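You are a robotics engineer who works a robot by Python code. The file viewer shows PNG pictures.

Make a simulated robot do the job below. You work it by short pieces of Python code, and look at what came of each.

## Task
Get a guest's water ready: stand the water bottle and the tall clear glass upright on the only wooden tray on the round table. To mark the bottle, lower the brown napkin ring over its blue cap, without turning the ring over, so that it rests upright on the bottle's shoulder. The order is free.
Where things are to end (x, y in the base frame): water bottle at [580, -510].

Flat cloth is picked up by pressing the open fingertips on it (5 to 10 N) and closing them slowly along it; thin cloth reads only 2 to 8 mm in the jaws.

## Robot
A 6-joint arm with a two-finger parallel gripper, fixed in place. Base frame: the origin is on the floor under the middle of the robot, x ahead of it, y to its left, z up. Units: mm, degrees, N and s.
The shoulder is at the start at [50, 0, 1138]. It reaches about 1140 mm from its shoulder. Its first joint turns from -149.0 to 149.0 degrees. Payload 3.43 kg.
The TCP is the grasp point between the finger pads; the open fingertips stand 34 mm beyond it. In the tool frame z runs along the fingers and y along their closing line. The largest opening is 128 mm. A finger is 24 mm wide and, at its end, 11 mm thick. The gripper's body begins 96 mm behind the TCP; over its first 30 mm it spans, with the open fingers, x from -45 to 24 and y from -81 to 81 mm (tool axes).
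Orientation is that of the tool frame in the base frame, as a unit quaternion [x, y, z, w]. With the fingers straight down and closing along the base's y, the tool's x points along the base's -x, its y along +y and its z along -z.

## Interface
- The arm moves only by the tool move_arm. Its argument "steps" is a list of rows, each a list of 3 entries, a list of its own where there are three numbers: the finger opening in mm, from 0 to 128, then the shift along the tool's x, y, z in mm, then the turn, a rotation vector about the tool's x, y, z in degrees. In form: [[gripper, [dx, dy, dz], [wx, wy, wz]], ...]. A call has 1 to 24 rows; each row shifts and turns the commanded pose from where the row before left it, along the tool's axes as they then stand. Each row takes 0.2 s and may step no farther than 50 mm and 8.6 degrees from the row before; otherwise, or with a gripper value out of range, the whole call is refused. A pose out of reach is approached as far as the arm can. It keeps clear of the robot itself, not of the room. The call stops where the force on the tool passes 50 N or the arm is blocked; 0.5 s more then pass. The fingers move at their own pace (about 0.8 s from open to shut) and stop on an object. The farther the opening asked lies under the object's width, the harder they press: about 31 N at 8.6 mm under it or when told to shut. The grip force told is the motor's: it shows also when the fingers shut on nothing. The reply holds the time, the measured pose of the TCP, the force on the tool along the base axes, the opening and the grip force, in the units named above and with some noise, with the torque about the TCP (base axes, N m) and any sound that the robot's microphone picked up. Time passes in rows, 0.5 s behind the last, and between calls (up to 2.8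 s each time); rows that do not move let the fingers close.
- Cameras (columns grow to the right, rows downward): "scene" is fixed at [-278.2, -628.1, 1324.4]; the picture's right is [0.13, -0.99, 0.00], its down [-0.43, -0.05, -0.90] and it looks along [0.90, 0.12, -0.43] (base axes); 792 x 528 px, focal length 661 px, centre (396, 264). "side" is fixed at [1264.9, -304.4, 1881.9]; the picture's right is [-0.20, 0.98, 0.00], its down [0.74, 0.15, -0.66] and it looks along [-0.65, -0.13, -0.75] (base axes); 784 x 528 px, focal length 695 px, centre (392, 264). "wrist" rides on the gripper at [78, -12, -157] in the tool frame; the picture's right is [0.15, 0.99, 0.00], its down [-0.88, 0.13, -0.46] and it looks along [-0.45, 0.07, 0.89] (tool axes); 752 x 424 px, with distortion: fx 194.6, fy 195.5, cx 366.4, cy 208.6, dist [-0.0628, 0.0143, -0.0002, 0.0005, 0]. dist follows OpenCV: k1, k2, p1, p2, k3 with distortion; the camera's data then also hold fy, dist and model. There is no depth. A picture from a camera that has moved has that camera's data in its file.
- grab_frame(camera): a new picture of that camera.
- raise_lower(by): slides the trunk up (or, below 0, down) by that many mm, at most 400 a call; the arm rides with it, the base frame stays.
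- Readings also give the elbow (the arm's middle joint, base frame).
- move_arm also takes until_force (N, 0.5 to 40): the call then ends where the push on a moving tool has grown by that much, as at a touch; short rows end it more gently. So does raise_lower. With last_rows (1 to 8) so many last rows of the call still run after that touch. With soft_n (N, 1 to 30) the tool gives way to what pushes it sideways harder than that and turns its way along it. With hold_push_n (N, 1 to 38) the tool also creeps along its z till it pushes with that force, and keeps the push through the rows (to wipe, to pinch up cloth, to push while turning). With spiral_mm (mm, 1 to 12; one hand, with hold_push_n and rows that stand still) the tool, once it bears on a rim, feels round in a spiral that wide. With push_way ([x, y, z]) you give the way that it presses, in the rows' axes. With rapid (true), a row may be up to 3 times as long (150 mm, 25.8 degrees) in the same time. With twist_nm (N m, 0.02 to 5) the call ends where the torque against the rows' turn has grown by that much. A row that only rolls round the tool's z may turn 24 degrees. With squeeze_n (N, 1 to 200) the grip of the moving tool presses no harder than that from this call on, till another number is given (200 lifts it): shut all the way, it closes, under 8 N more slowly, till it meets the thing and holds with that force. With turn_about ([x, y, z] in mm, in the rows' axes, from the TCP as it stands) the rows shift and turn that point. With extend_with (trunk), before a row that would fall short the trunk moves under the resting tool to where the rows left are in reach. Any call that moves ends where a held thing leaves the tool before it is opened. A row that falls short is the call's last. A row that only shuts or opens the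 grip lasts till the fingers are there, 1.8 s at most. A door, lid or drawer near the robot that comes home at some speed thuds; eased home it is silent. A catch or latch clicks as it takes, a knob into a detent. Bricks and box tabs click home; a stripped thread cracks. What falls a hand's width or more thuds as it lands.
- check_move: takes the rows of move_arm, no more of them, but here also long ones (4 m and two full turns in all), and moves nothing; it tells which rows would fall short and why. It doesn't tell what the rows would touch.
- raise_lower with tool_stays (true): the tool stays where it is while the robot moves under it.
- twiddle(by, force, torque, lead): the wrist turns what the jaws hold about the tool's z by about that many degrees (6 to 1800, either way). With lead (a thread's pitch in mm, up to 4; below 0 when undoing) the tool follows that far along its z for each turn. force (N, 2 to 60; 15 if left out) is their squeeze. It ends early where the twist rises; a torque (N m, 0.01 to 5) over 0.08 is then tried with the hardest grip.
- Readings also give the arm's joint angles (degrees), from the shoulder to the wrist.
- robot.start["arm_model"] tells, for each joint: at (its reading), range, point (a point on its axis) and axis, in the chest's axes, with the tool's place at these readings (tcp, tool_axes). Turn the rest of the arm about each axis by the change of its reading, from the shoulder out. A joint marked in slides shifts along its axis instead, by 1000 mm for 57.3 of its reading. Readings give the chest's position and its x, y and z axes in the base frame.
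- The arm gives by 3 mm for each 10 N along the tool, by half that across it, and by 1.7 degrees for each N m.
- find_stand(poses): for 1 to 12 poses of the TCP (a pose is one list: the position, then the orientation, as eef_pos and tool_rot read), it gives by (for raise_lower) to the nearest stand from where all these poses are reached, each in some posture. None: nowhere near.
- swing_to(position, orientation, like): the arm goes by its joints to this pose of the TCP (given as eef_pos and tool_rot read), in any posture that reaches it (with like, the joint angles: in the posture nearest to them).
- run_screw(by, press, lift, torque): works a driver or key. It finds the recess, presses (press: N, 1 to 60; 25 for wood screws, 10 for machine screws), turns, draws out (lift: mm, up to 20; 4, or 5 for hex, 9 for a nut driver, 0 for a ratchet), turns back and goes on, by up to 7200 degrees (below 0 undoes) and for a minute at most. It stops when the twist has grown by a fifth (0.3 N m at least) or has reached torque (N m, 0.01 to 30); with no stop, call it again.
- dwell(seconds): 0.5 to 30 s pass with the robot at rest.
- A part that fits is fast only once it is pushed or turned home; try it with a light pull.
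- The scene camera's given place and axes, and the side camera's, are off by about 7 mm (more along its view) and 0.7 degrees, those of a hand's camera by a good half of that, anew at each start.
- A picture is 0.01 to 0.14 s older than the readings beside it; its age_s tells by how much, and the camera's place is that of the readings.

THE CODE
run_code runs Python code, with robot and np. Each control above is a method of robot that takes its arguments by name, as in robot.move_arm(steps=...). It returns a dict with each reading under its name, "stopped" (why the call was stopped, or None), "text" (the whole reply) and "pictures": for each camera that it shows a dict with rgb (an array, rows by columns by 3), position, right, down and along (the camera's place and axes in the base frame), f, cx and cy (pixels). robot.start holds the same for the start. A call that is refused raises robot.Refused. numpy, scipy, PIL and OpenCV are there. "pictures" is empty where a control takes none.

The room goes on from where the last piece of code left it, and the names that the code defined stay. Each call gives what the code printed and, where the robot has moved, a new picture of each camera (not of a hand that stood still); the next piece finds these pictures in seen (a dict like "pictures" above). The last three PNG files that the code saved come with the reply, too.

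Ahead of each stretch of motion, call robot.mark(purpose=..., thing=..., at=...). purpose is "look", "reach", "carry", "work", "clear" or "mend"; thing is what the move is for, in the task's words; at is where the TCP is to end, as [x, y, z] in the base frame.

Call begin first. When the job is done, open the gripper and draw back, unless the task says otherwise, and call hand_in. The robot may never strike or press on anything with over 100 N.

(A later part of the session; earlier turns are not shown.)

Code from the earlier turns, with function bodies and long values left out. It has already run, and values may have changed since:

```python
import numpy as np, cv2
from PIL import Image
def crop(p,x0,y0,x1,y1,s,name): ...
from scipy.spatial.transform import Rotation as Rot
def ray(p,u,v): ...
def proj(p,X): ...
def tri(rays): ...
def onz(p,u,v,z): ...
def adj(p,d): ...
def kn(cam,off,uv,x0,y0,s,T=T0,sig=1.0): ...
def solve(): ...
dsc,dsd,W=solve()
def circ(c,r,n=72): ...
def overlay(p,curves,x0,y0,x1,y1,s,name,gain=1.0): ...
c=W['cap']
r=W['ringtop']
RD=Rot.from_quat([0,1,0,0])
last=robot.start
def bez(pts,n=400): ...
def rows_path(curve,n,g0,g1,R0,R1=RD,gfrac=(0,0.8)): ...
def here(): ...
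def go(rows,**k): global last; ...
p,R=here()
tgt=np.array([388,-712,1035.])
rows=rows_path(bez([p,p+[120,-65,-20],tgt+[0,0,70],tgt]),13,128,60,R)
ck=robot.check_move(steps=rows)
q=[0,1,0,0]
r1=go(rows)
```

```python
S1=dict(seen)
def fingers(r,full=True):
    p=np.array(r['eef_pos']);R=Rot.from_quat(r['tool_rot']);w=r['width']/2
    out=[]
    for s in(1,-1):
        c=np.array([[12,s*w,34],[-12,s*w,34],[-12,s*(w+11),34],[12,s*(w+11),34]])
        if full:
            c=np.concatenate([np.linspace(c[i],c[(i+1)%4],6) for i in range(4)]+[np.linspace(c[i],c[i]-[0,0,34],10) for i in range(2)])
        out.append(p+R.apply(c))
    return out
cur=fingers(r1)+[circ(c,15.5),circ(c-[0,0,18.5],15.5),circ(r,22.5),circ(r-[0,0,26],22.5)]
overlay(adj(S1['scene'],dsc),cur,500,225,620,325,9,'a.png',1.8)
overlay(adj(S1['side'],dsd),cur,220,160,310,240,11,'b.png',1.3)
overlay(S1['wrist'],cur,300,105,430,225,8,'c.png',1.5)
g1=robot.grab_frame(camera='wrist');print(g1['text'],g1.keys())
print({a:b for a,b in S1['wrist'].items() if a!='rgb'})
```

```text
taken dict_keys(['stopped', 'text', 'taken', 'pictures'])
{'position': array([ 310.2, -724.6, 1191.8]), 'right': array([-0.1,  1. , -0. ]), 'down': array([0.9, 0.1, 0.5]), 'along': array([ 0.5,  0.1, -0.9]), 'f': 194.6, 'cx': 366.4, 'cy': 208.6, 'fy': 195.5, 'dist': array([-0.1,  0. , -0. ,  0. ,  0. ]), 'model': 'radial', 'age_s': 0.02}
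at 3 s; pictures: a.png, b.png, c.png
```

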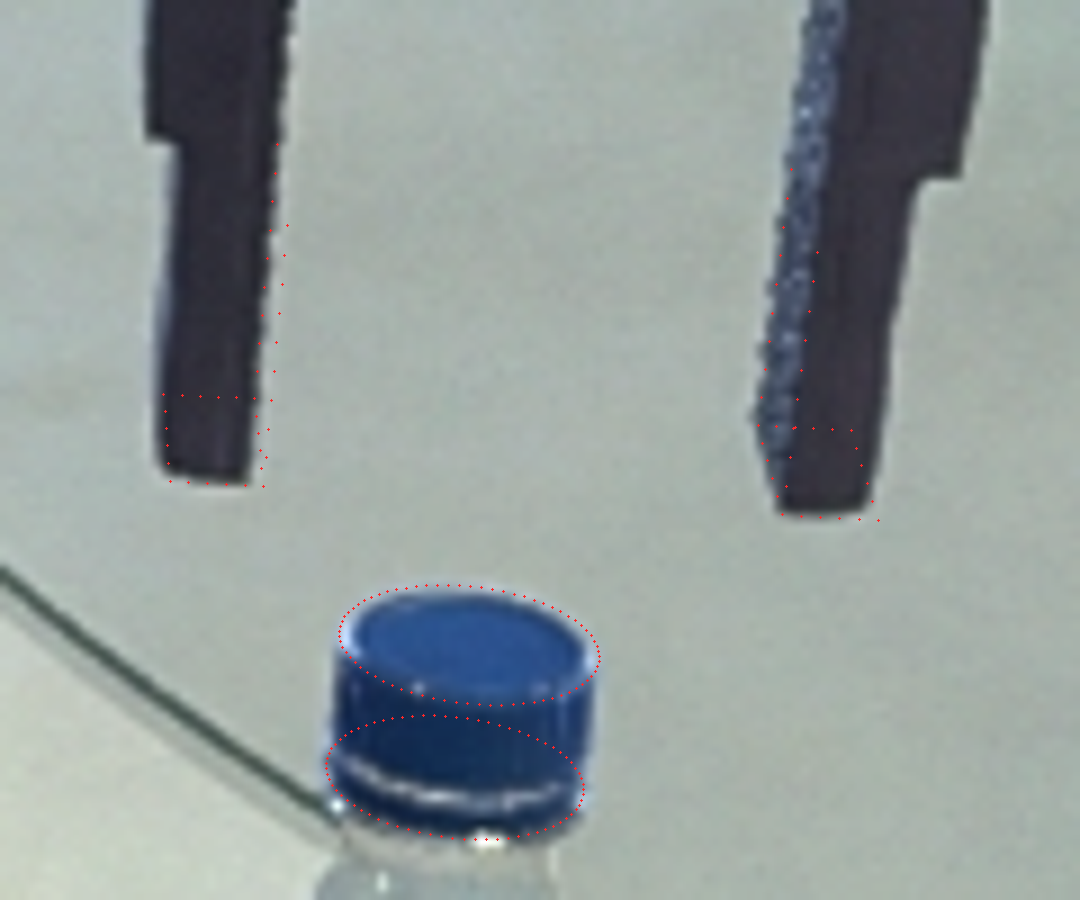

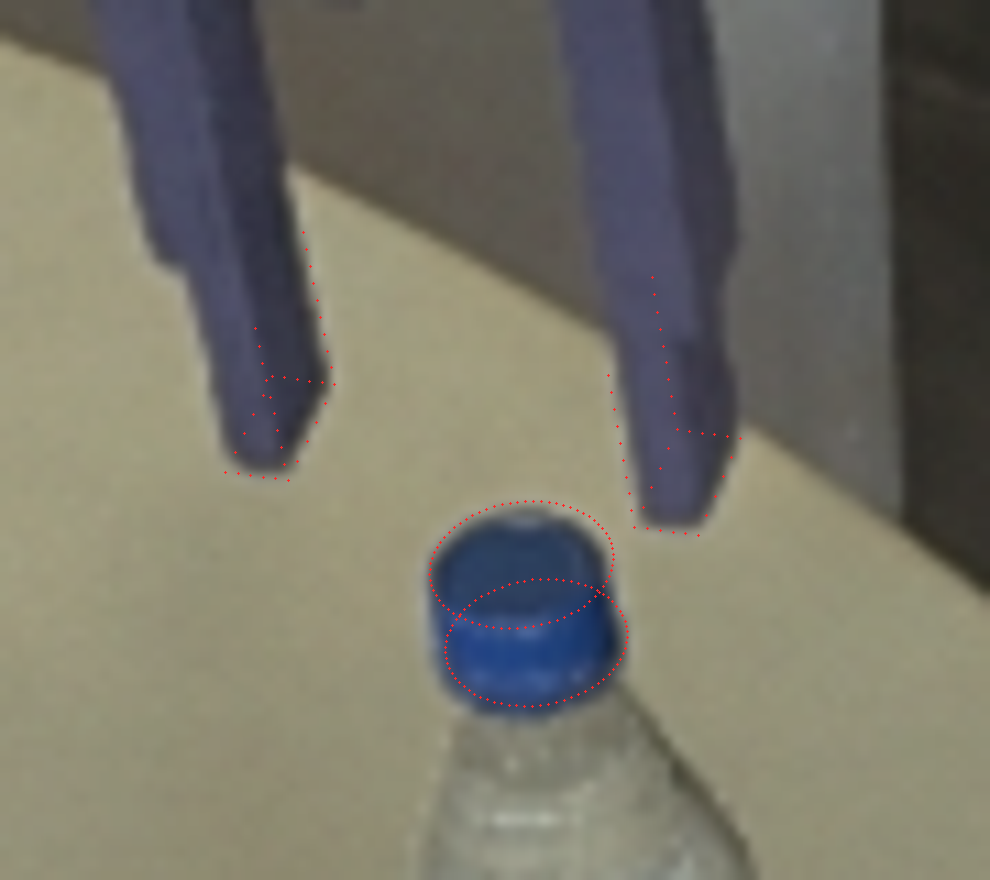

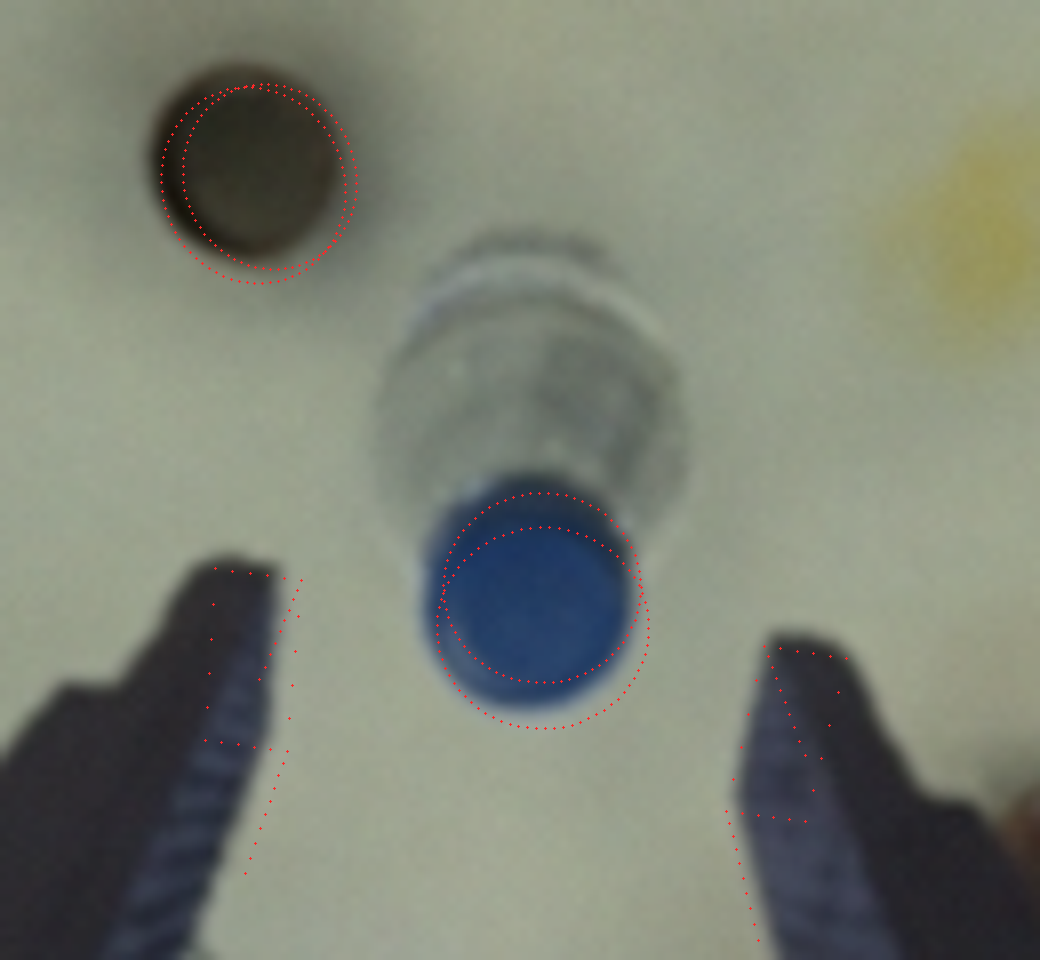

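```python
np.set_printoptions(precision=2,suppress=True,linewidth=150)
for i in range(6):
    w=robot.grab_frame(camera='wrist')['pictures']['wrist'];print(w['position'],np.round(w['along'],4).tolist())
ck=robot.check_move(steps=[[60,[0,0,1],[0,0,0]]]);print({k:v for k,v in ck.items() if k!='pictures'})
```

```text
[ 310.2 -724.6 1191.8] [0.4525, 0.065, -0.8894]
[ 310.2 -724.6 1191.8] [0.4525, 0.065, -0.8894]
[ 310.2 -724.6 1191.8] [0.4525, 0.065, -0.8894]
[ 310.2 -724.6 1191.8] [0.4525, 0.065, -0.8894]
[ 310.2 -724.6 1191.8] [0.4525, 0.065, -0.8894]
[ 310.2 -724.6 1191.8] [0.4525, 0.065, -0.8894]
{'stopped': None, 'text': 'every row is in reach', 'every row is in reach': ''}
at 3 s; pictures: scene, wrist, side
```

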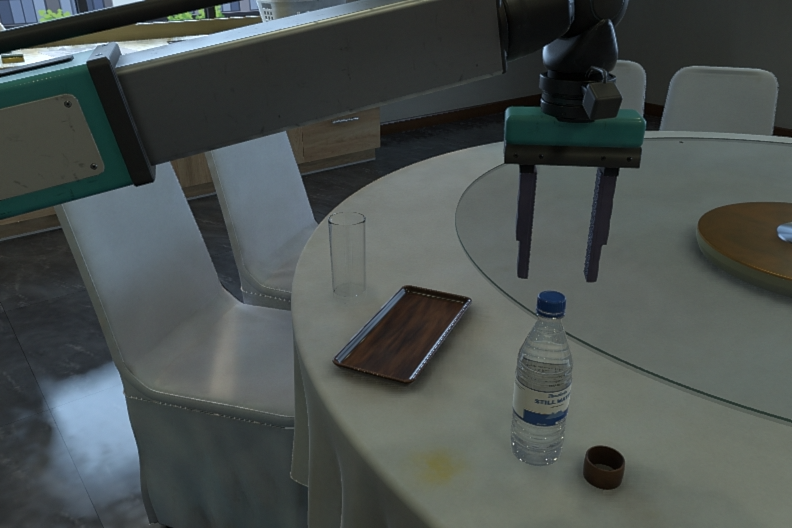

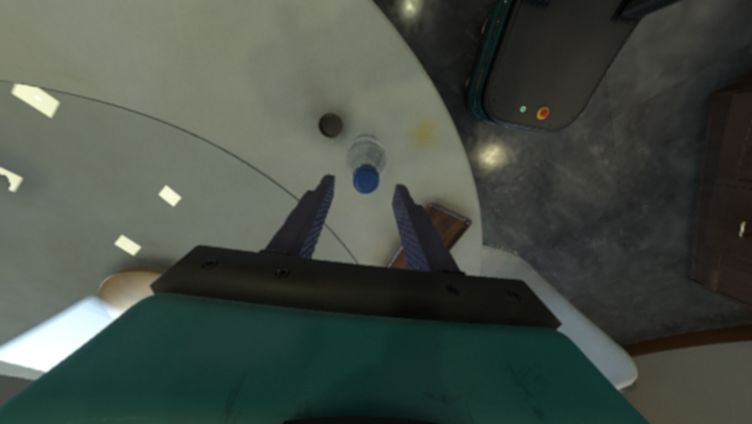

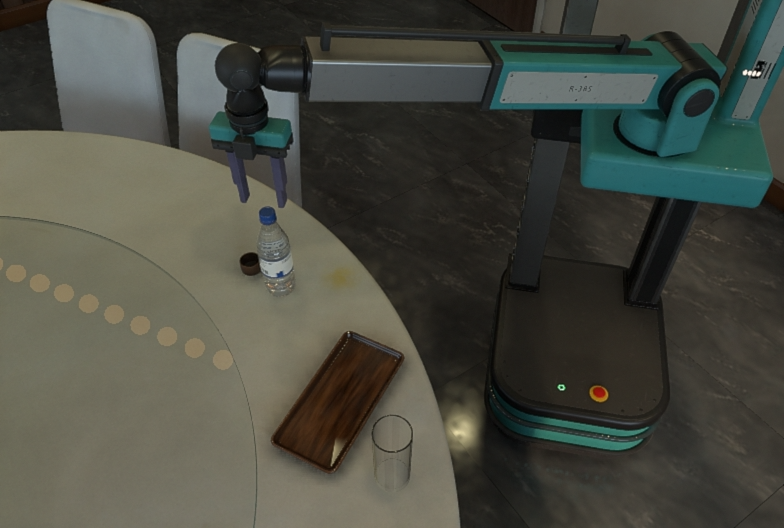

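```python
p,R=here()
tgt=np.array([387.8,-712.6,987.])
robot.mark(purpose='reach',thing='water bottle',at=tgt.tolist())
rows=rows_path(bez([p,tgt+[0,0,25],tgt]),4,60,48,RD,gfrac=(0,1))+[[0,[0,0,0],[0,0,0]]]
r2=go(rows,squeeze_n=28)
```

```text
t: 5.2
eef_pos: [387.4, -711.2, 987.0]
tool_rot: [0.001, 1.0, -0.002, 0.002]
force: [0.9, -1.5, 0.9]
ft_torque: [-0.1, 0.02, 0.0]
width: 30.6
grip_force: 30.4
joint angles: [64.6, 96.8, 0.0, 15.5, 0.0, -96.5, -64.5]
elbow: [345.0, -621.5, 1222.5]
joints allow a turn about the tool's z of: [230.0, -100.0]
trunk travel left (down, up): [-613.0, 97.0]
chest position: [0.2, -0.6, 1138.4]
chest axes: [[1.0, 0.0, 0.0001], [0.0, 1.0, 0.0001], [-0.0001, -0.0001, 1.0]]
at 5 s; pictures: scene, wrist, side
```

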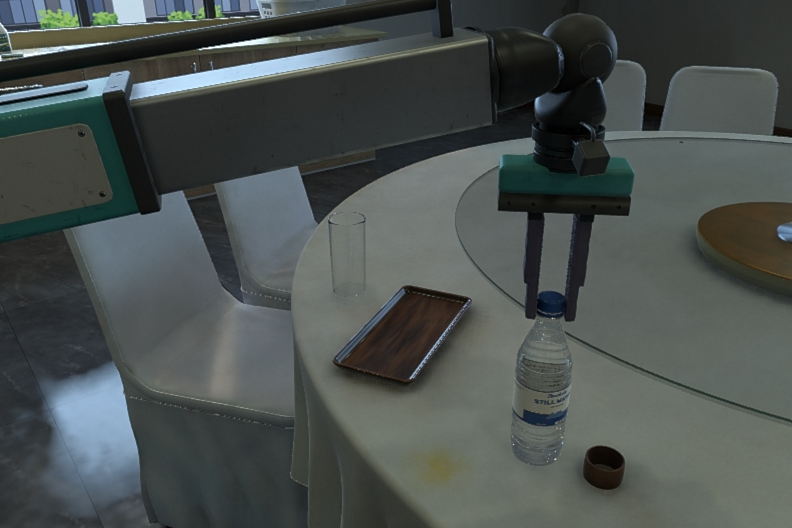

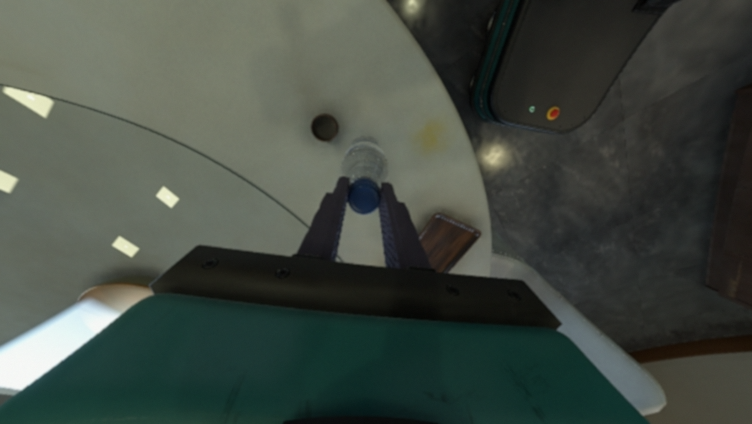

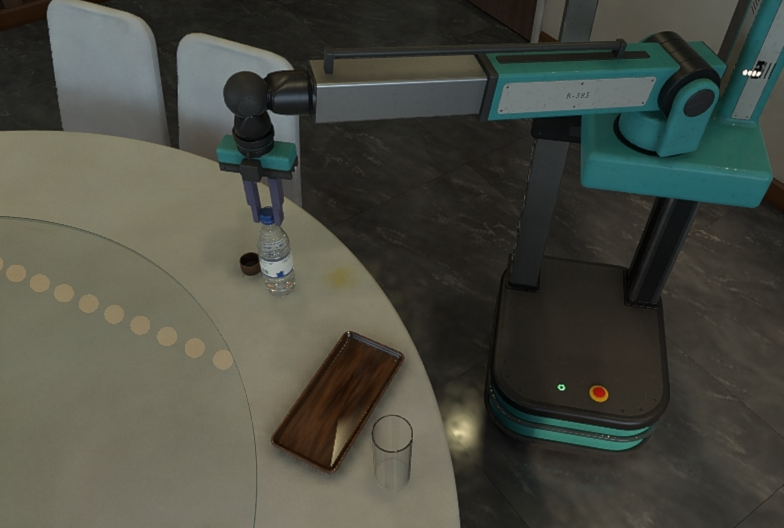

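```python
S2=dict(seen)
p=np.array([387.6,-711.0,987.0])
tgt=np.array([580,-510,1006.])
cv_=bez([p,p+[0,0,60],p+[0,0,60],tgt+[0,0,45],tgt+[0,0,45],tgt])
d=np.linalg.norm(cv_[:,:2]-tgt[:2],axis=1);print([(k,round(cv_[np.argmin(abs(d-k)),2]-987)) for k in(130,100,70,35,20)])
rows=rows_path(cv_,16,0,0,RD)
robot.mark(purpose='carry',thing='water bottle',at=[580,-510,992])
r3=go(rows)
```

```text
[(130, 59), (100, 59), (70, 58), (35, 54), (20, 51)]
t: 8.9
eef_pos: [579.7, -510.8, 1006.1]
tool_rot: [0.002, 1.0, 0.0, 0.0]
force: [-0.4, -1.0, -6.1]
ft_torque: [0.01, 0.02, -0.01]
width: 30.6
grip_force: 31.0
joint angles: [43.9, 98.8, 0.0, 12.8, 0.0, -98.6, -43.7]
elbow: [508.5, -440.0, 1239.0]
joints allow a turn about the tool's z of: [210.0, -120.0]
trunk travel left (down, up): [-613.0, 97.0]
chest position: [0.6, -0.8, 1138.4]
chest axes: [[1.0, 0.0, -0.0002], [0.0, 1.0, 0.0002], [0.0002, -0.0002, 1.0]]
at 9 s; pictures: scene, wrist, side
```

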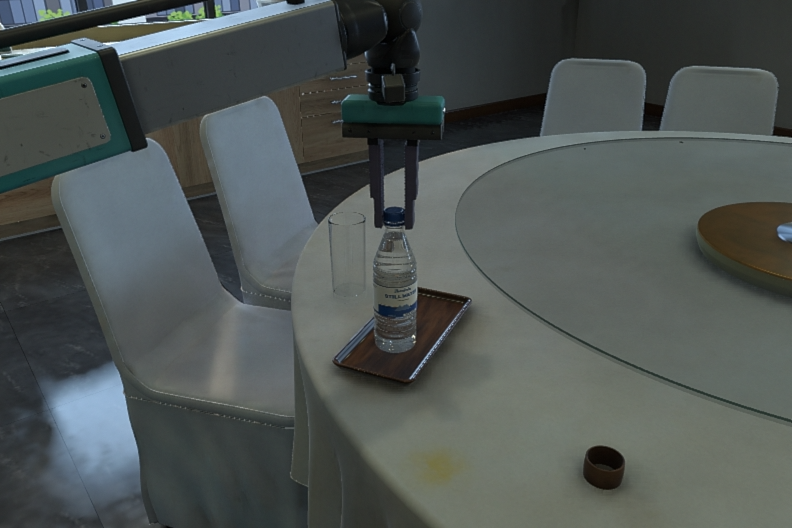

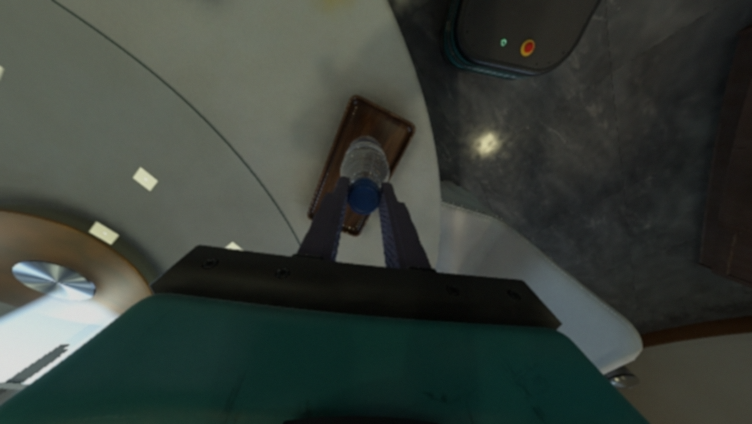

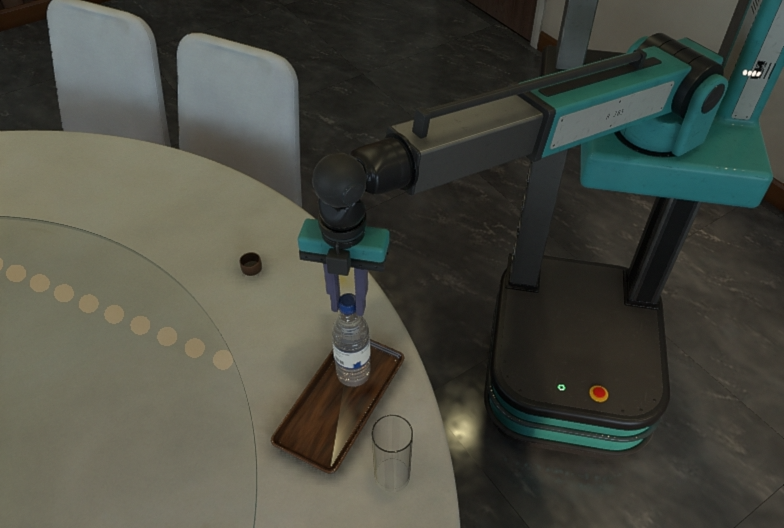

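```python
S3=dict(seen)
rows=[[0,[0,0.2,4],[0,0,0]]]*2+[[0,[0,0,1.6],[0,0,0]]]*9
r4=go(rows,until_force=4)
```

```text
t: 11.0
eef_pos: [579.5, -509.6, 991.6]
tool_rot: [0.002, 1.0, 0.0, 0.0]
force: [0.3, 0.3, -4.2]
ft_torque: [0.02, 0.02, 0.01]
width: 30.6
grip_force: 31.1
joint angles: [43.9, 97.8, 0.0, 12.7, 0.0, -97.6, -43.8]
elbow: [507.6, -443.4, 1226.8]
joints allow a turn about the tool's z of: [210.0, -120.0]
trunk travel left (down, up): [-614.0, 96.0]
chest position: [0.5, -0.7, 1138.3]
chest axes: [[1.0, 0.0, -0.0001], [0.0, 1.0, 0.0002], [0.0001, -0.0002, 1.0]]
stopped in row 8: the force on the tool changed by as much as was asked; the commanded pose now lies on the row's line, as far along as the tool got
at 11 s; pictures: scene, wrist, side
```

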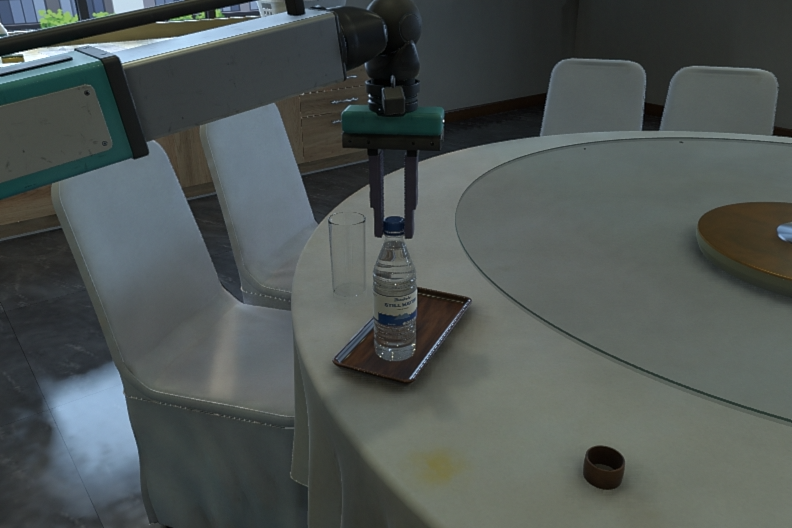

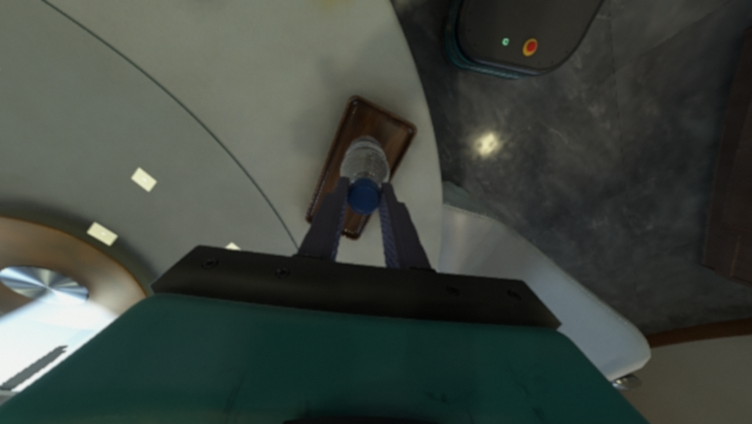

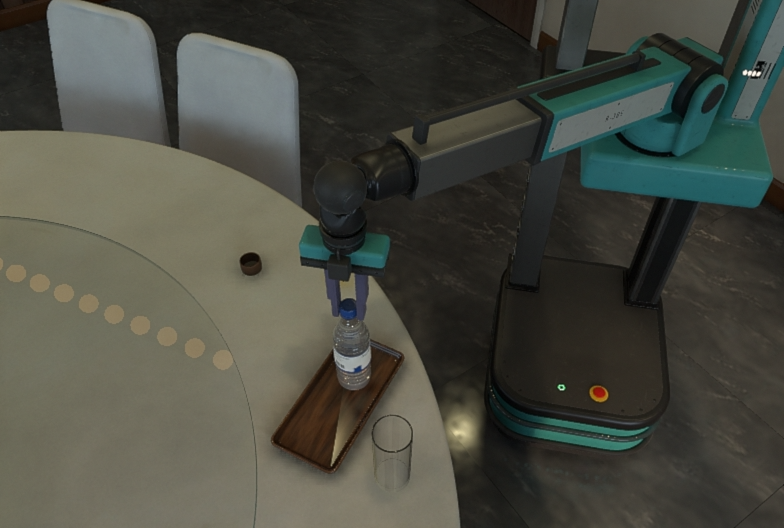

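```python
S4=dict(seen)
p,R=here()
robot.mark(purpose='clear',thing='water bottle',at=(p+[0,0,42]).tolist())
r5=go([[60,[0,0,0],[0,0,0]],[64,[0,0,-8],[0,0,0]],[68,[0,0,-16],[0,0,0]],[72,[0,0,-18],[0,0,0]]])
p,R=here()
tgt=np.array([352.8,-787.4,846.])
robot.mark(purpose='reach',thing='brown napkin ring',at=[353,-787,800])
cv_=bez([p,p+[-110,-135,15],tgt+[0,0,130],tgt])
rows=rows_path(cv_,16,72,72,RD);print(max(np.linalg.norm(r_[1]) for r_ in rows))
r6=go(rows)
```

```text
t: 12.7
eef_pos: [580.3, -508.9, 1034.1]
tool_rot: [0.002, 1.0, -0.001, 0.001]
force: [0.2, 0.9, -0.1]
ft_torque: [0.01, 0.0, 0.02]
width: 71.6
grip_force: 0.0
joint angles: [43.8, 100.9, 0.0, 13.0, 0.0, -100.7, -43.7]
elbow: [508.2, -438.7, 1261.0]
joints allow a turn about the tool's z of: [210.0, -120.0]
trunk travel left (down, up): [-614.0, 96.0]
chest position: [0.3, -0.5, 1138.4]
chest axes: [[1.0, 0.0, 0.0001], [0.0, 1.0, 0.0], [-0.0001, 0.0, 1.0]]
43.80221490357427
t: 16.1
eef_pos: [352.5, -788.7, 845.2]
tool_rot: [0.002, 1.0, 0.0, 0.001]
force: [-0.6, -0.5, -0.5]
ft_torque: [0.01, -0.01, 0.03]
width: 71.6
grip_force: 0.1
joint angles: [69.0, 86.8, 0.0, 18.6, 0.1, -86.7, -68.9]
elbow: [315.2, -694.9, 1095.7]
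joints allow a turn about the tool's z of: [240.0, -100.0]
trunk travel left (down, up): [-614.0, 96.0]
chest position: [0.2, -0.6, 1138.4]
chest axes: [[1.0, 0.0, 0.0002], [0.0, 1.0, 0.0001], [-0.0002, -0.0001, 1.0]]
at 16 s; pictures: scene, wrist, side
```

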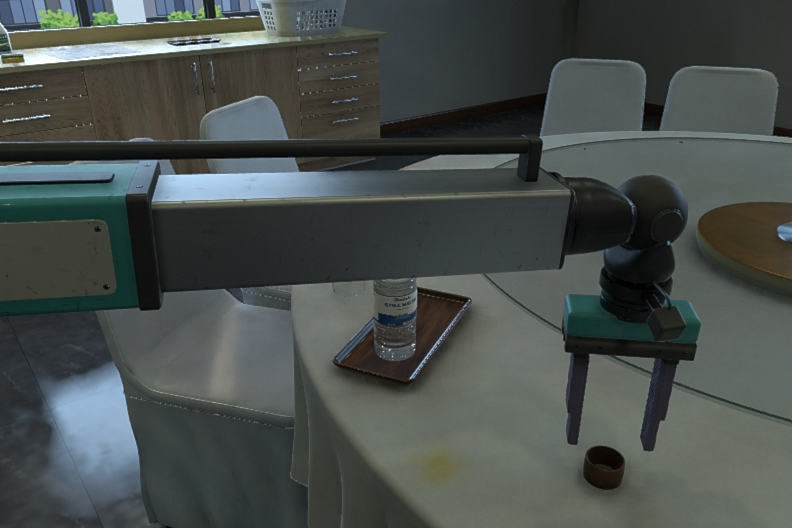

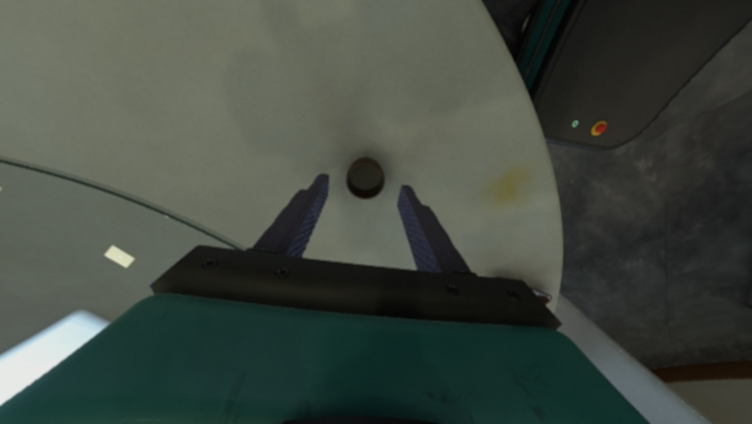

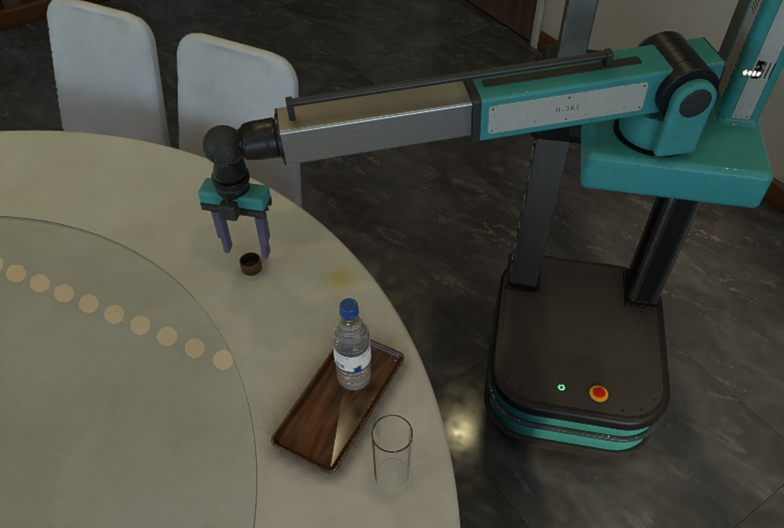

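```python
S6=dict(seen)
def wr(w):
    w=dict(w);w['cx']=w['cx']-1.6;w['cy']=w['cy']-2.4;return w
cur=fingers(r6)+[circ(r,22.5),circ(r-[0,0,26],22.5),circ(r,19.5)]
overlay(adj(S6['scene'],dsc),cur,555,400,675,500,9,'a.png',1.8)
overlay(adj(S6['side'],dsd),cur,205,215,290,290,12,'b.png',1.3)
overlay(wr(S6['wrist']),cur,305,135,425,225,9,'c.png',1.8)
```

```text
at 16 s; pictures: a.png, b.png, c.png
```

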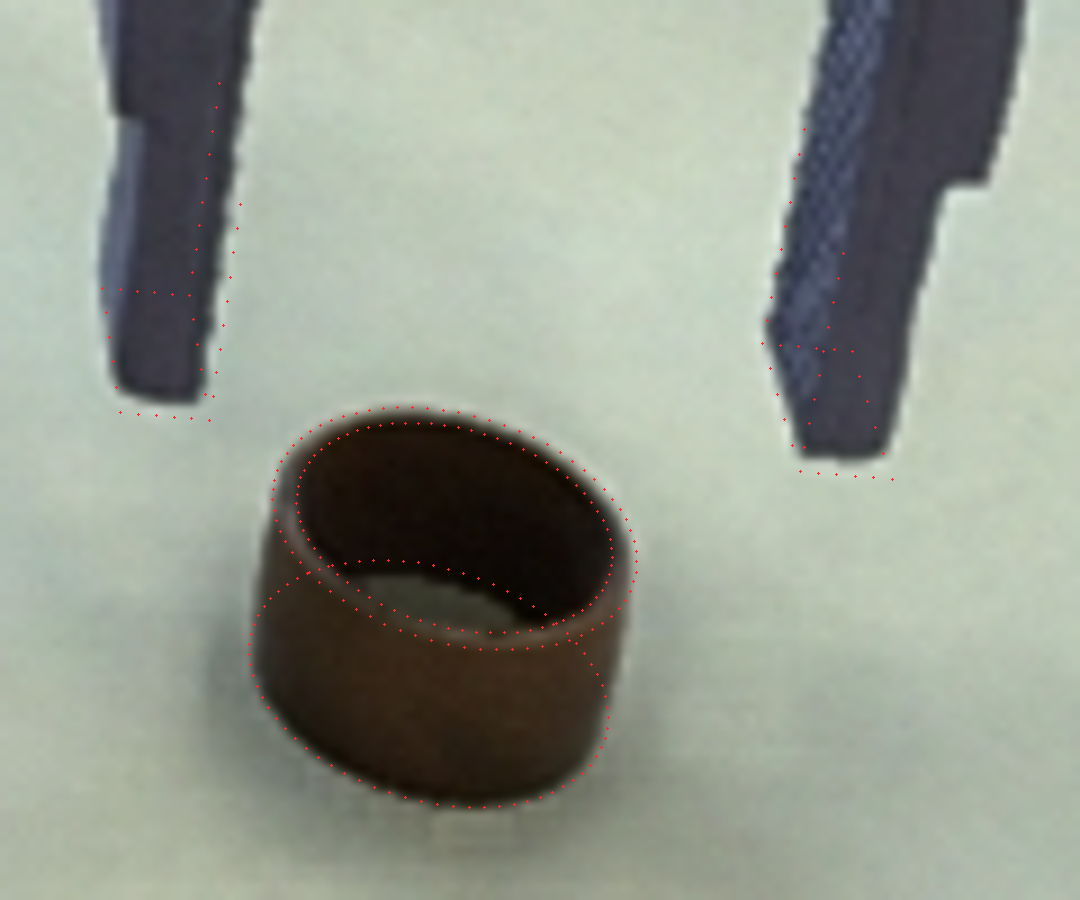

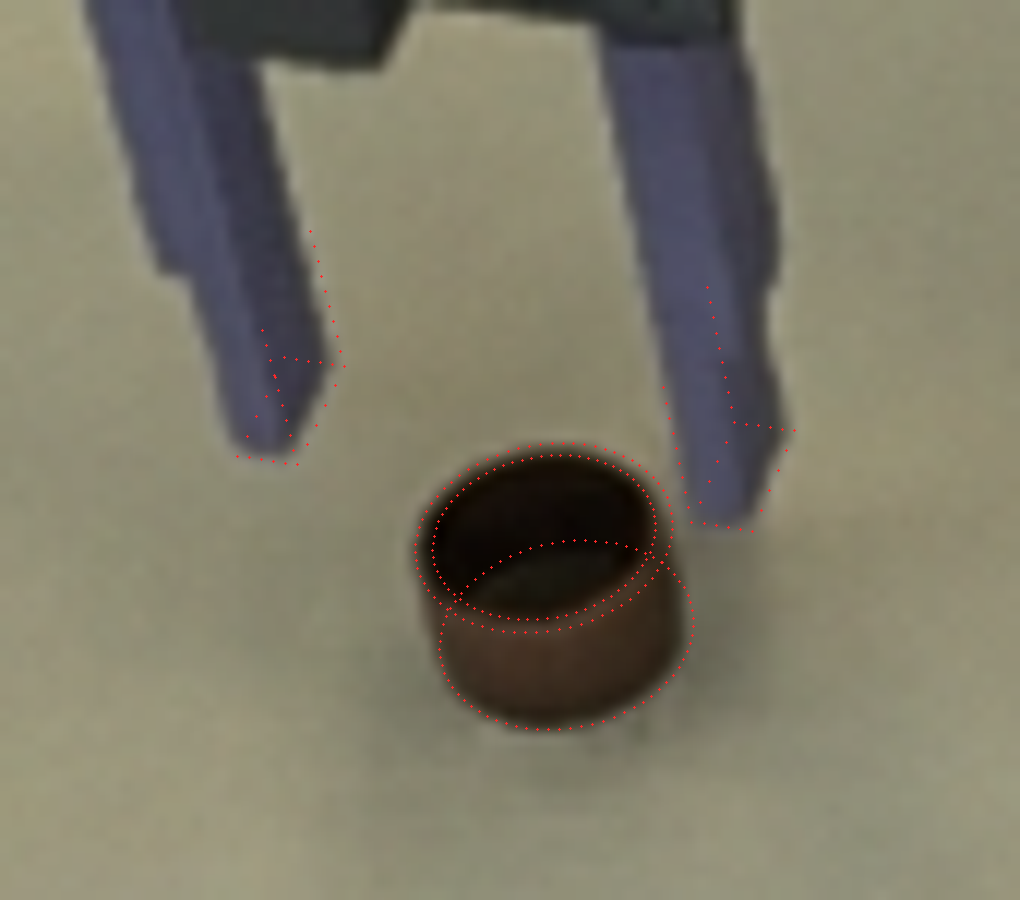

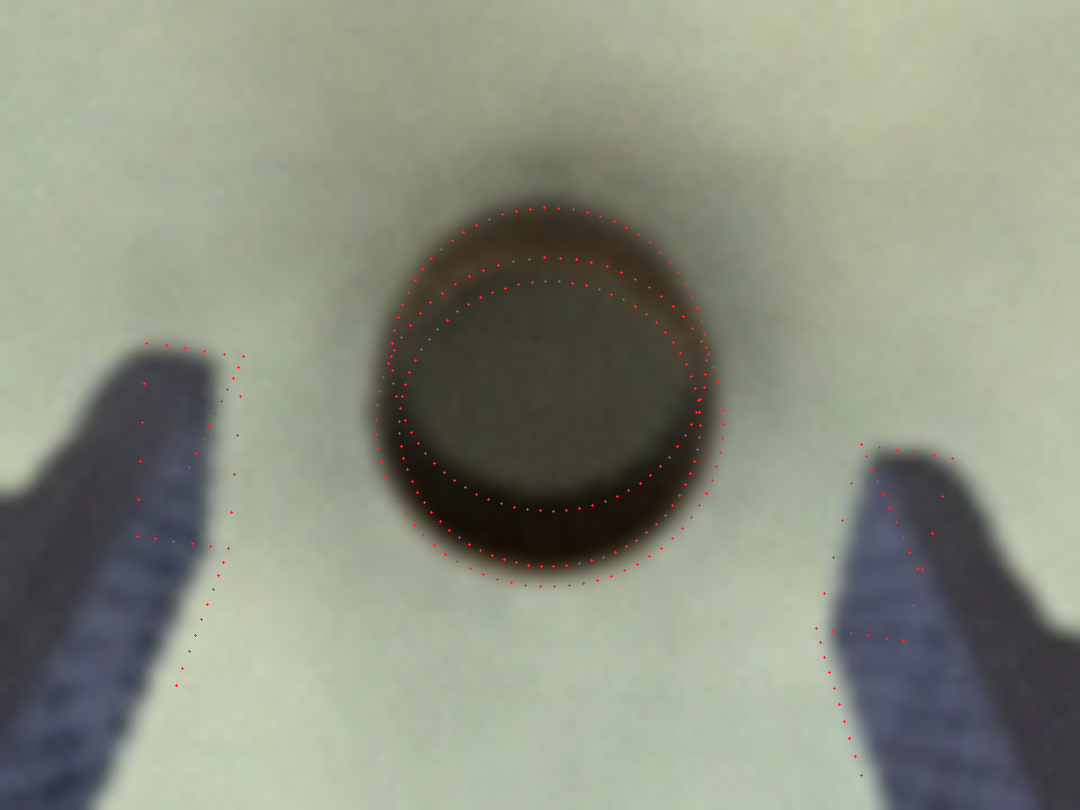

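```python
p,R=here()
tgt=np.array([352.1,-788.2,798.5])
robot.mark(purpose='reach',thing='brown napkin ring',at=tgt.tolist())
rows=rows_path(bez([p,tgt+[0,0,25],tgt]),4,72,62,RD,gfrac=(0,1))+[[0,[0,0,0],[0,0,0]]]
r7=go(rows,squeeze_n=15)
```

```text
t: 19.0
eef_pos: [352.1, -788.9, 799.8]
tool_rot: [0.002, 1.0, 0.0, 0.001]
force: [0.0, 1.6, 1.2]
ft_torque: [0.02, -0.01, -0.01]
width: 45.1
grip_force: 15.3
joint angles: [69.0, 83.7, 0.0, 18.8, 0.2, -83.6, -68.9]
elbow: [317.9, -694.1, 1054.2]
joints allow a turn about the tool's z of: [240.0, -100.0]
trunk travel left (down, up): [-614.0, 96.0]
chest position: [0.2, -0.5, 1138.4]
chest axes: [[1.0, 0.0, 0.0002], [0.0, 1.0, 0.0], [-0.0002, 0.0, 1.0]]
at 19 s; pictures: scene, wrist, side
```

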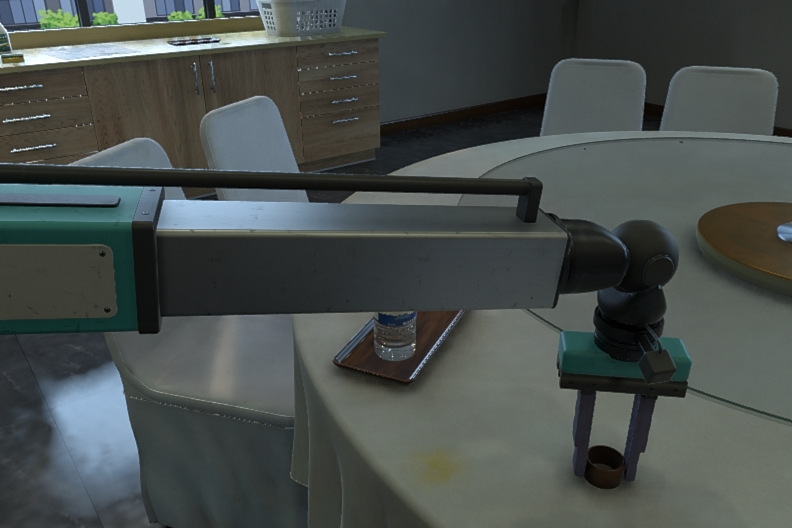

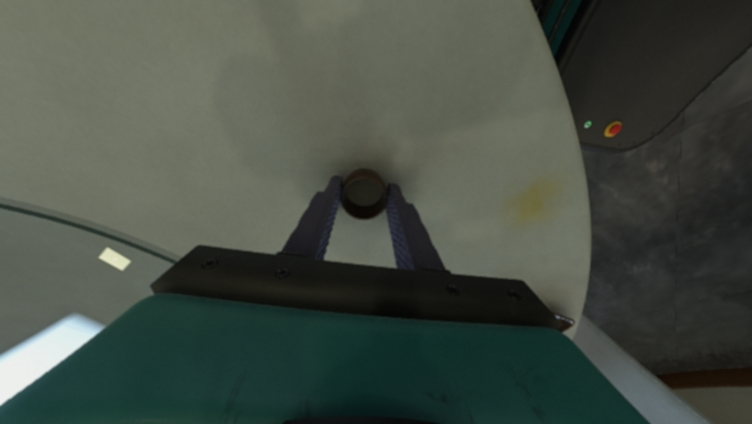

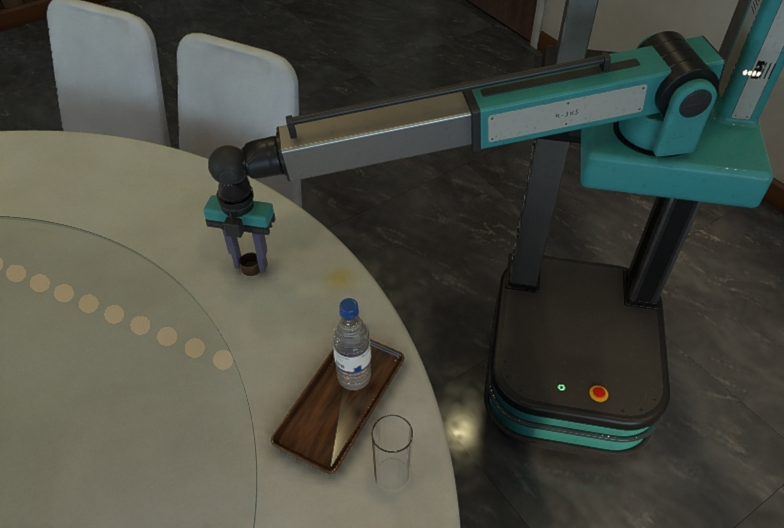

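```python
S7=dict(seen)
p,R=here()
p=np.array([352.1,-788.6,799.3])
tgt=np.array([579.7,-509.8,1031.])
cv_=bez([p,p+[0,0,150],tgt+[-90,-110,50],tgt+[0,0,45],tgt])
d=np.linalg.norm(cv_[:,:2]-tgt[:2],axis=1);print([(k,round(cv_[np.argmin(abs(d-k)),2])) for k in(200,130,100,70,35,20)])
rows=rows_path(cv_,18,0,0,RD);print(max(np.linalg.norm(r_[1]) for r_ in rows))
robot.mark(purpose='carry',thing='brown napkin ring',at=[580,-510,979])
r8=go(rows)
```

```text
[(200, 1009), (130, 1040), (100, 1049), (70, 1054), (35, 1055), (20, 1052)]
43.00870268667179
t: 20.6
eef_pos: [381.7, -750.4, 914.1]
tool_rot: [0.001, 1.0, -0.003, 0.001]
force: [1.1, 0.5, 0.1]
ft_torque: [-0.03, 0.02, 0.03]
width: 35.1
grip_force: 0.0
joint angles: [66.2, 91.5, 0.0, 17.2, 0.0, -91.2, -66.1]
elbow: [340.1, -657.7, 1154.6]
joints allow a turn about the tool's z of: [230.0, -100.0]
trunk travel left (down, up): [-613.0, 97.0]
chest position: [0.3, -0.2, 1138.4]
chest axes: [[1.0, 0.0, 0.0001], [0.0, 1.0, -0.0003], [-0.0001, 0.0003, 1.0]]
stopped in row 7: the held thing left the tool; the commanded pose is now the measured one
at 21 s; pictures: scene, wrist, side
```

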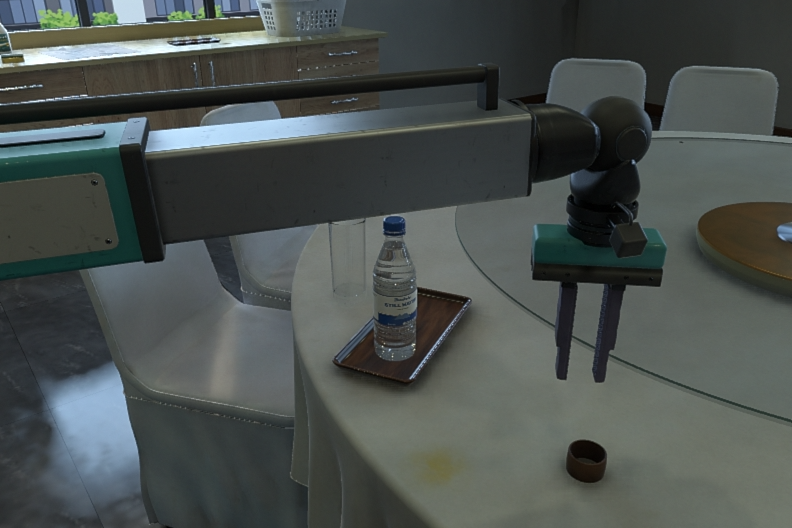

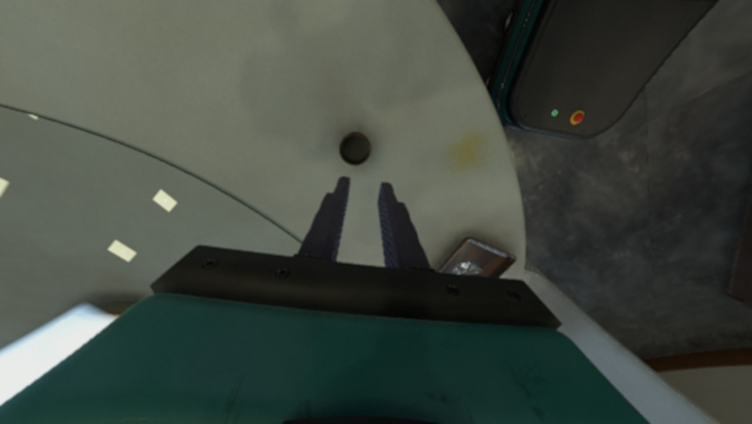

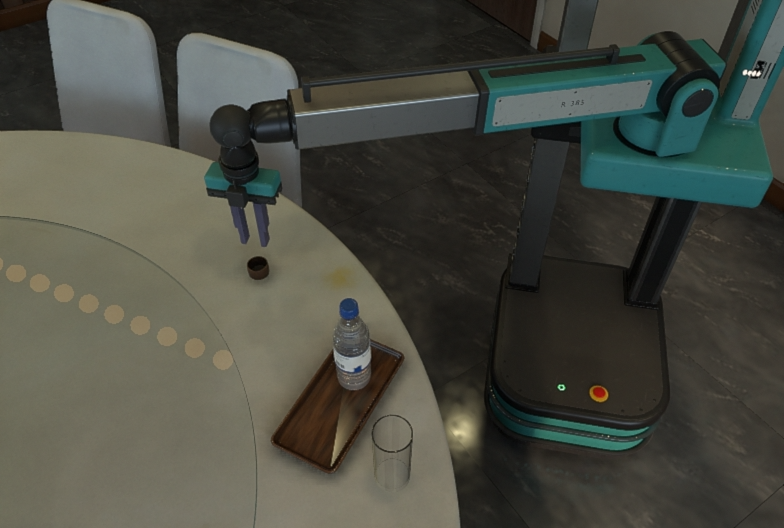

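```python
S8=dict(seen)
def crp(p,x0,y0,x1,y1,s,gain=1.):
    return np.array(Image.fromarray(np.clip(p['rgb'][y0:y1,x0:x1]*float(gain),0,255).astype(np.uint8)).resize(((x1-x0)*s,(y1-y0)*s),Image.BICUBIC))
Image.fromarray(crp(S7['scene'],560,410,660,500,10,2.2)).save('a.png')
Image.fromarray(np.hstack([crp(S7['wrist'],320,155,410,235,8,2.2),crp(S7['side'],215,210,285,290,8,1.6)])).save('b.png')
Image.fromarray(np.hstack([crp(S6['scene'],577,438,632,495,12,3.5),crp(S8['scene'],560,432,615,489,12,3.5)])).save('c.png')
```

```text
at 21 s; pictures: a.png, b.png, c.png
```

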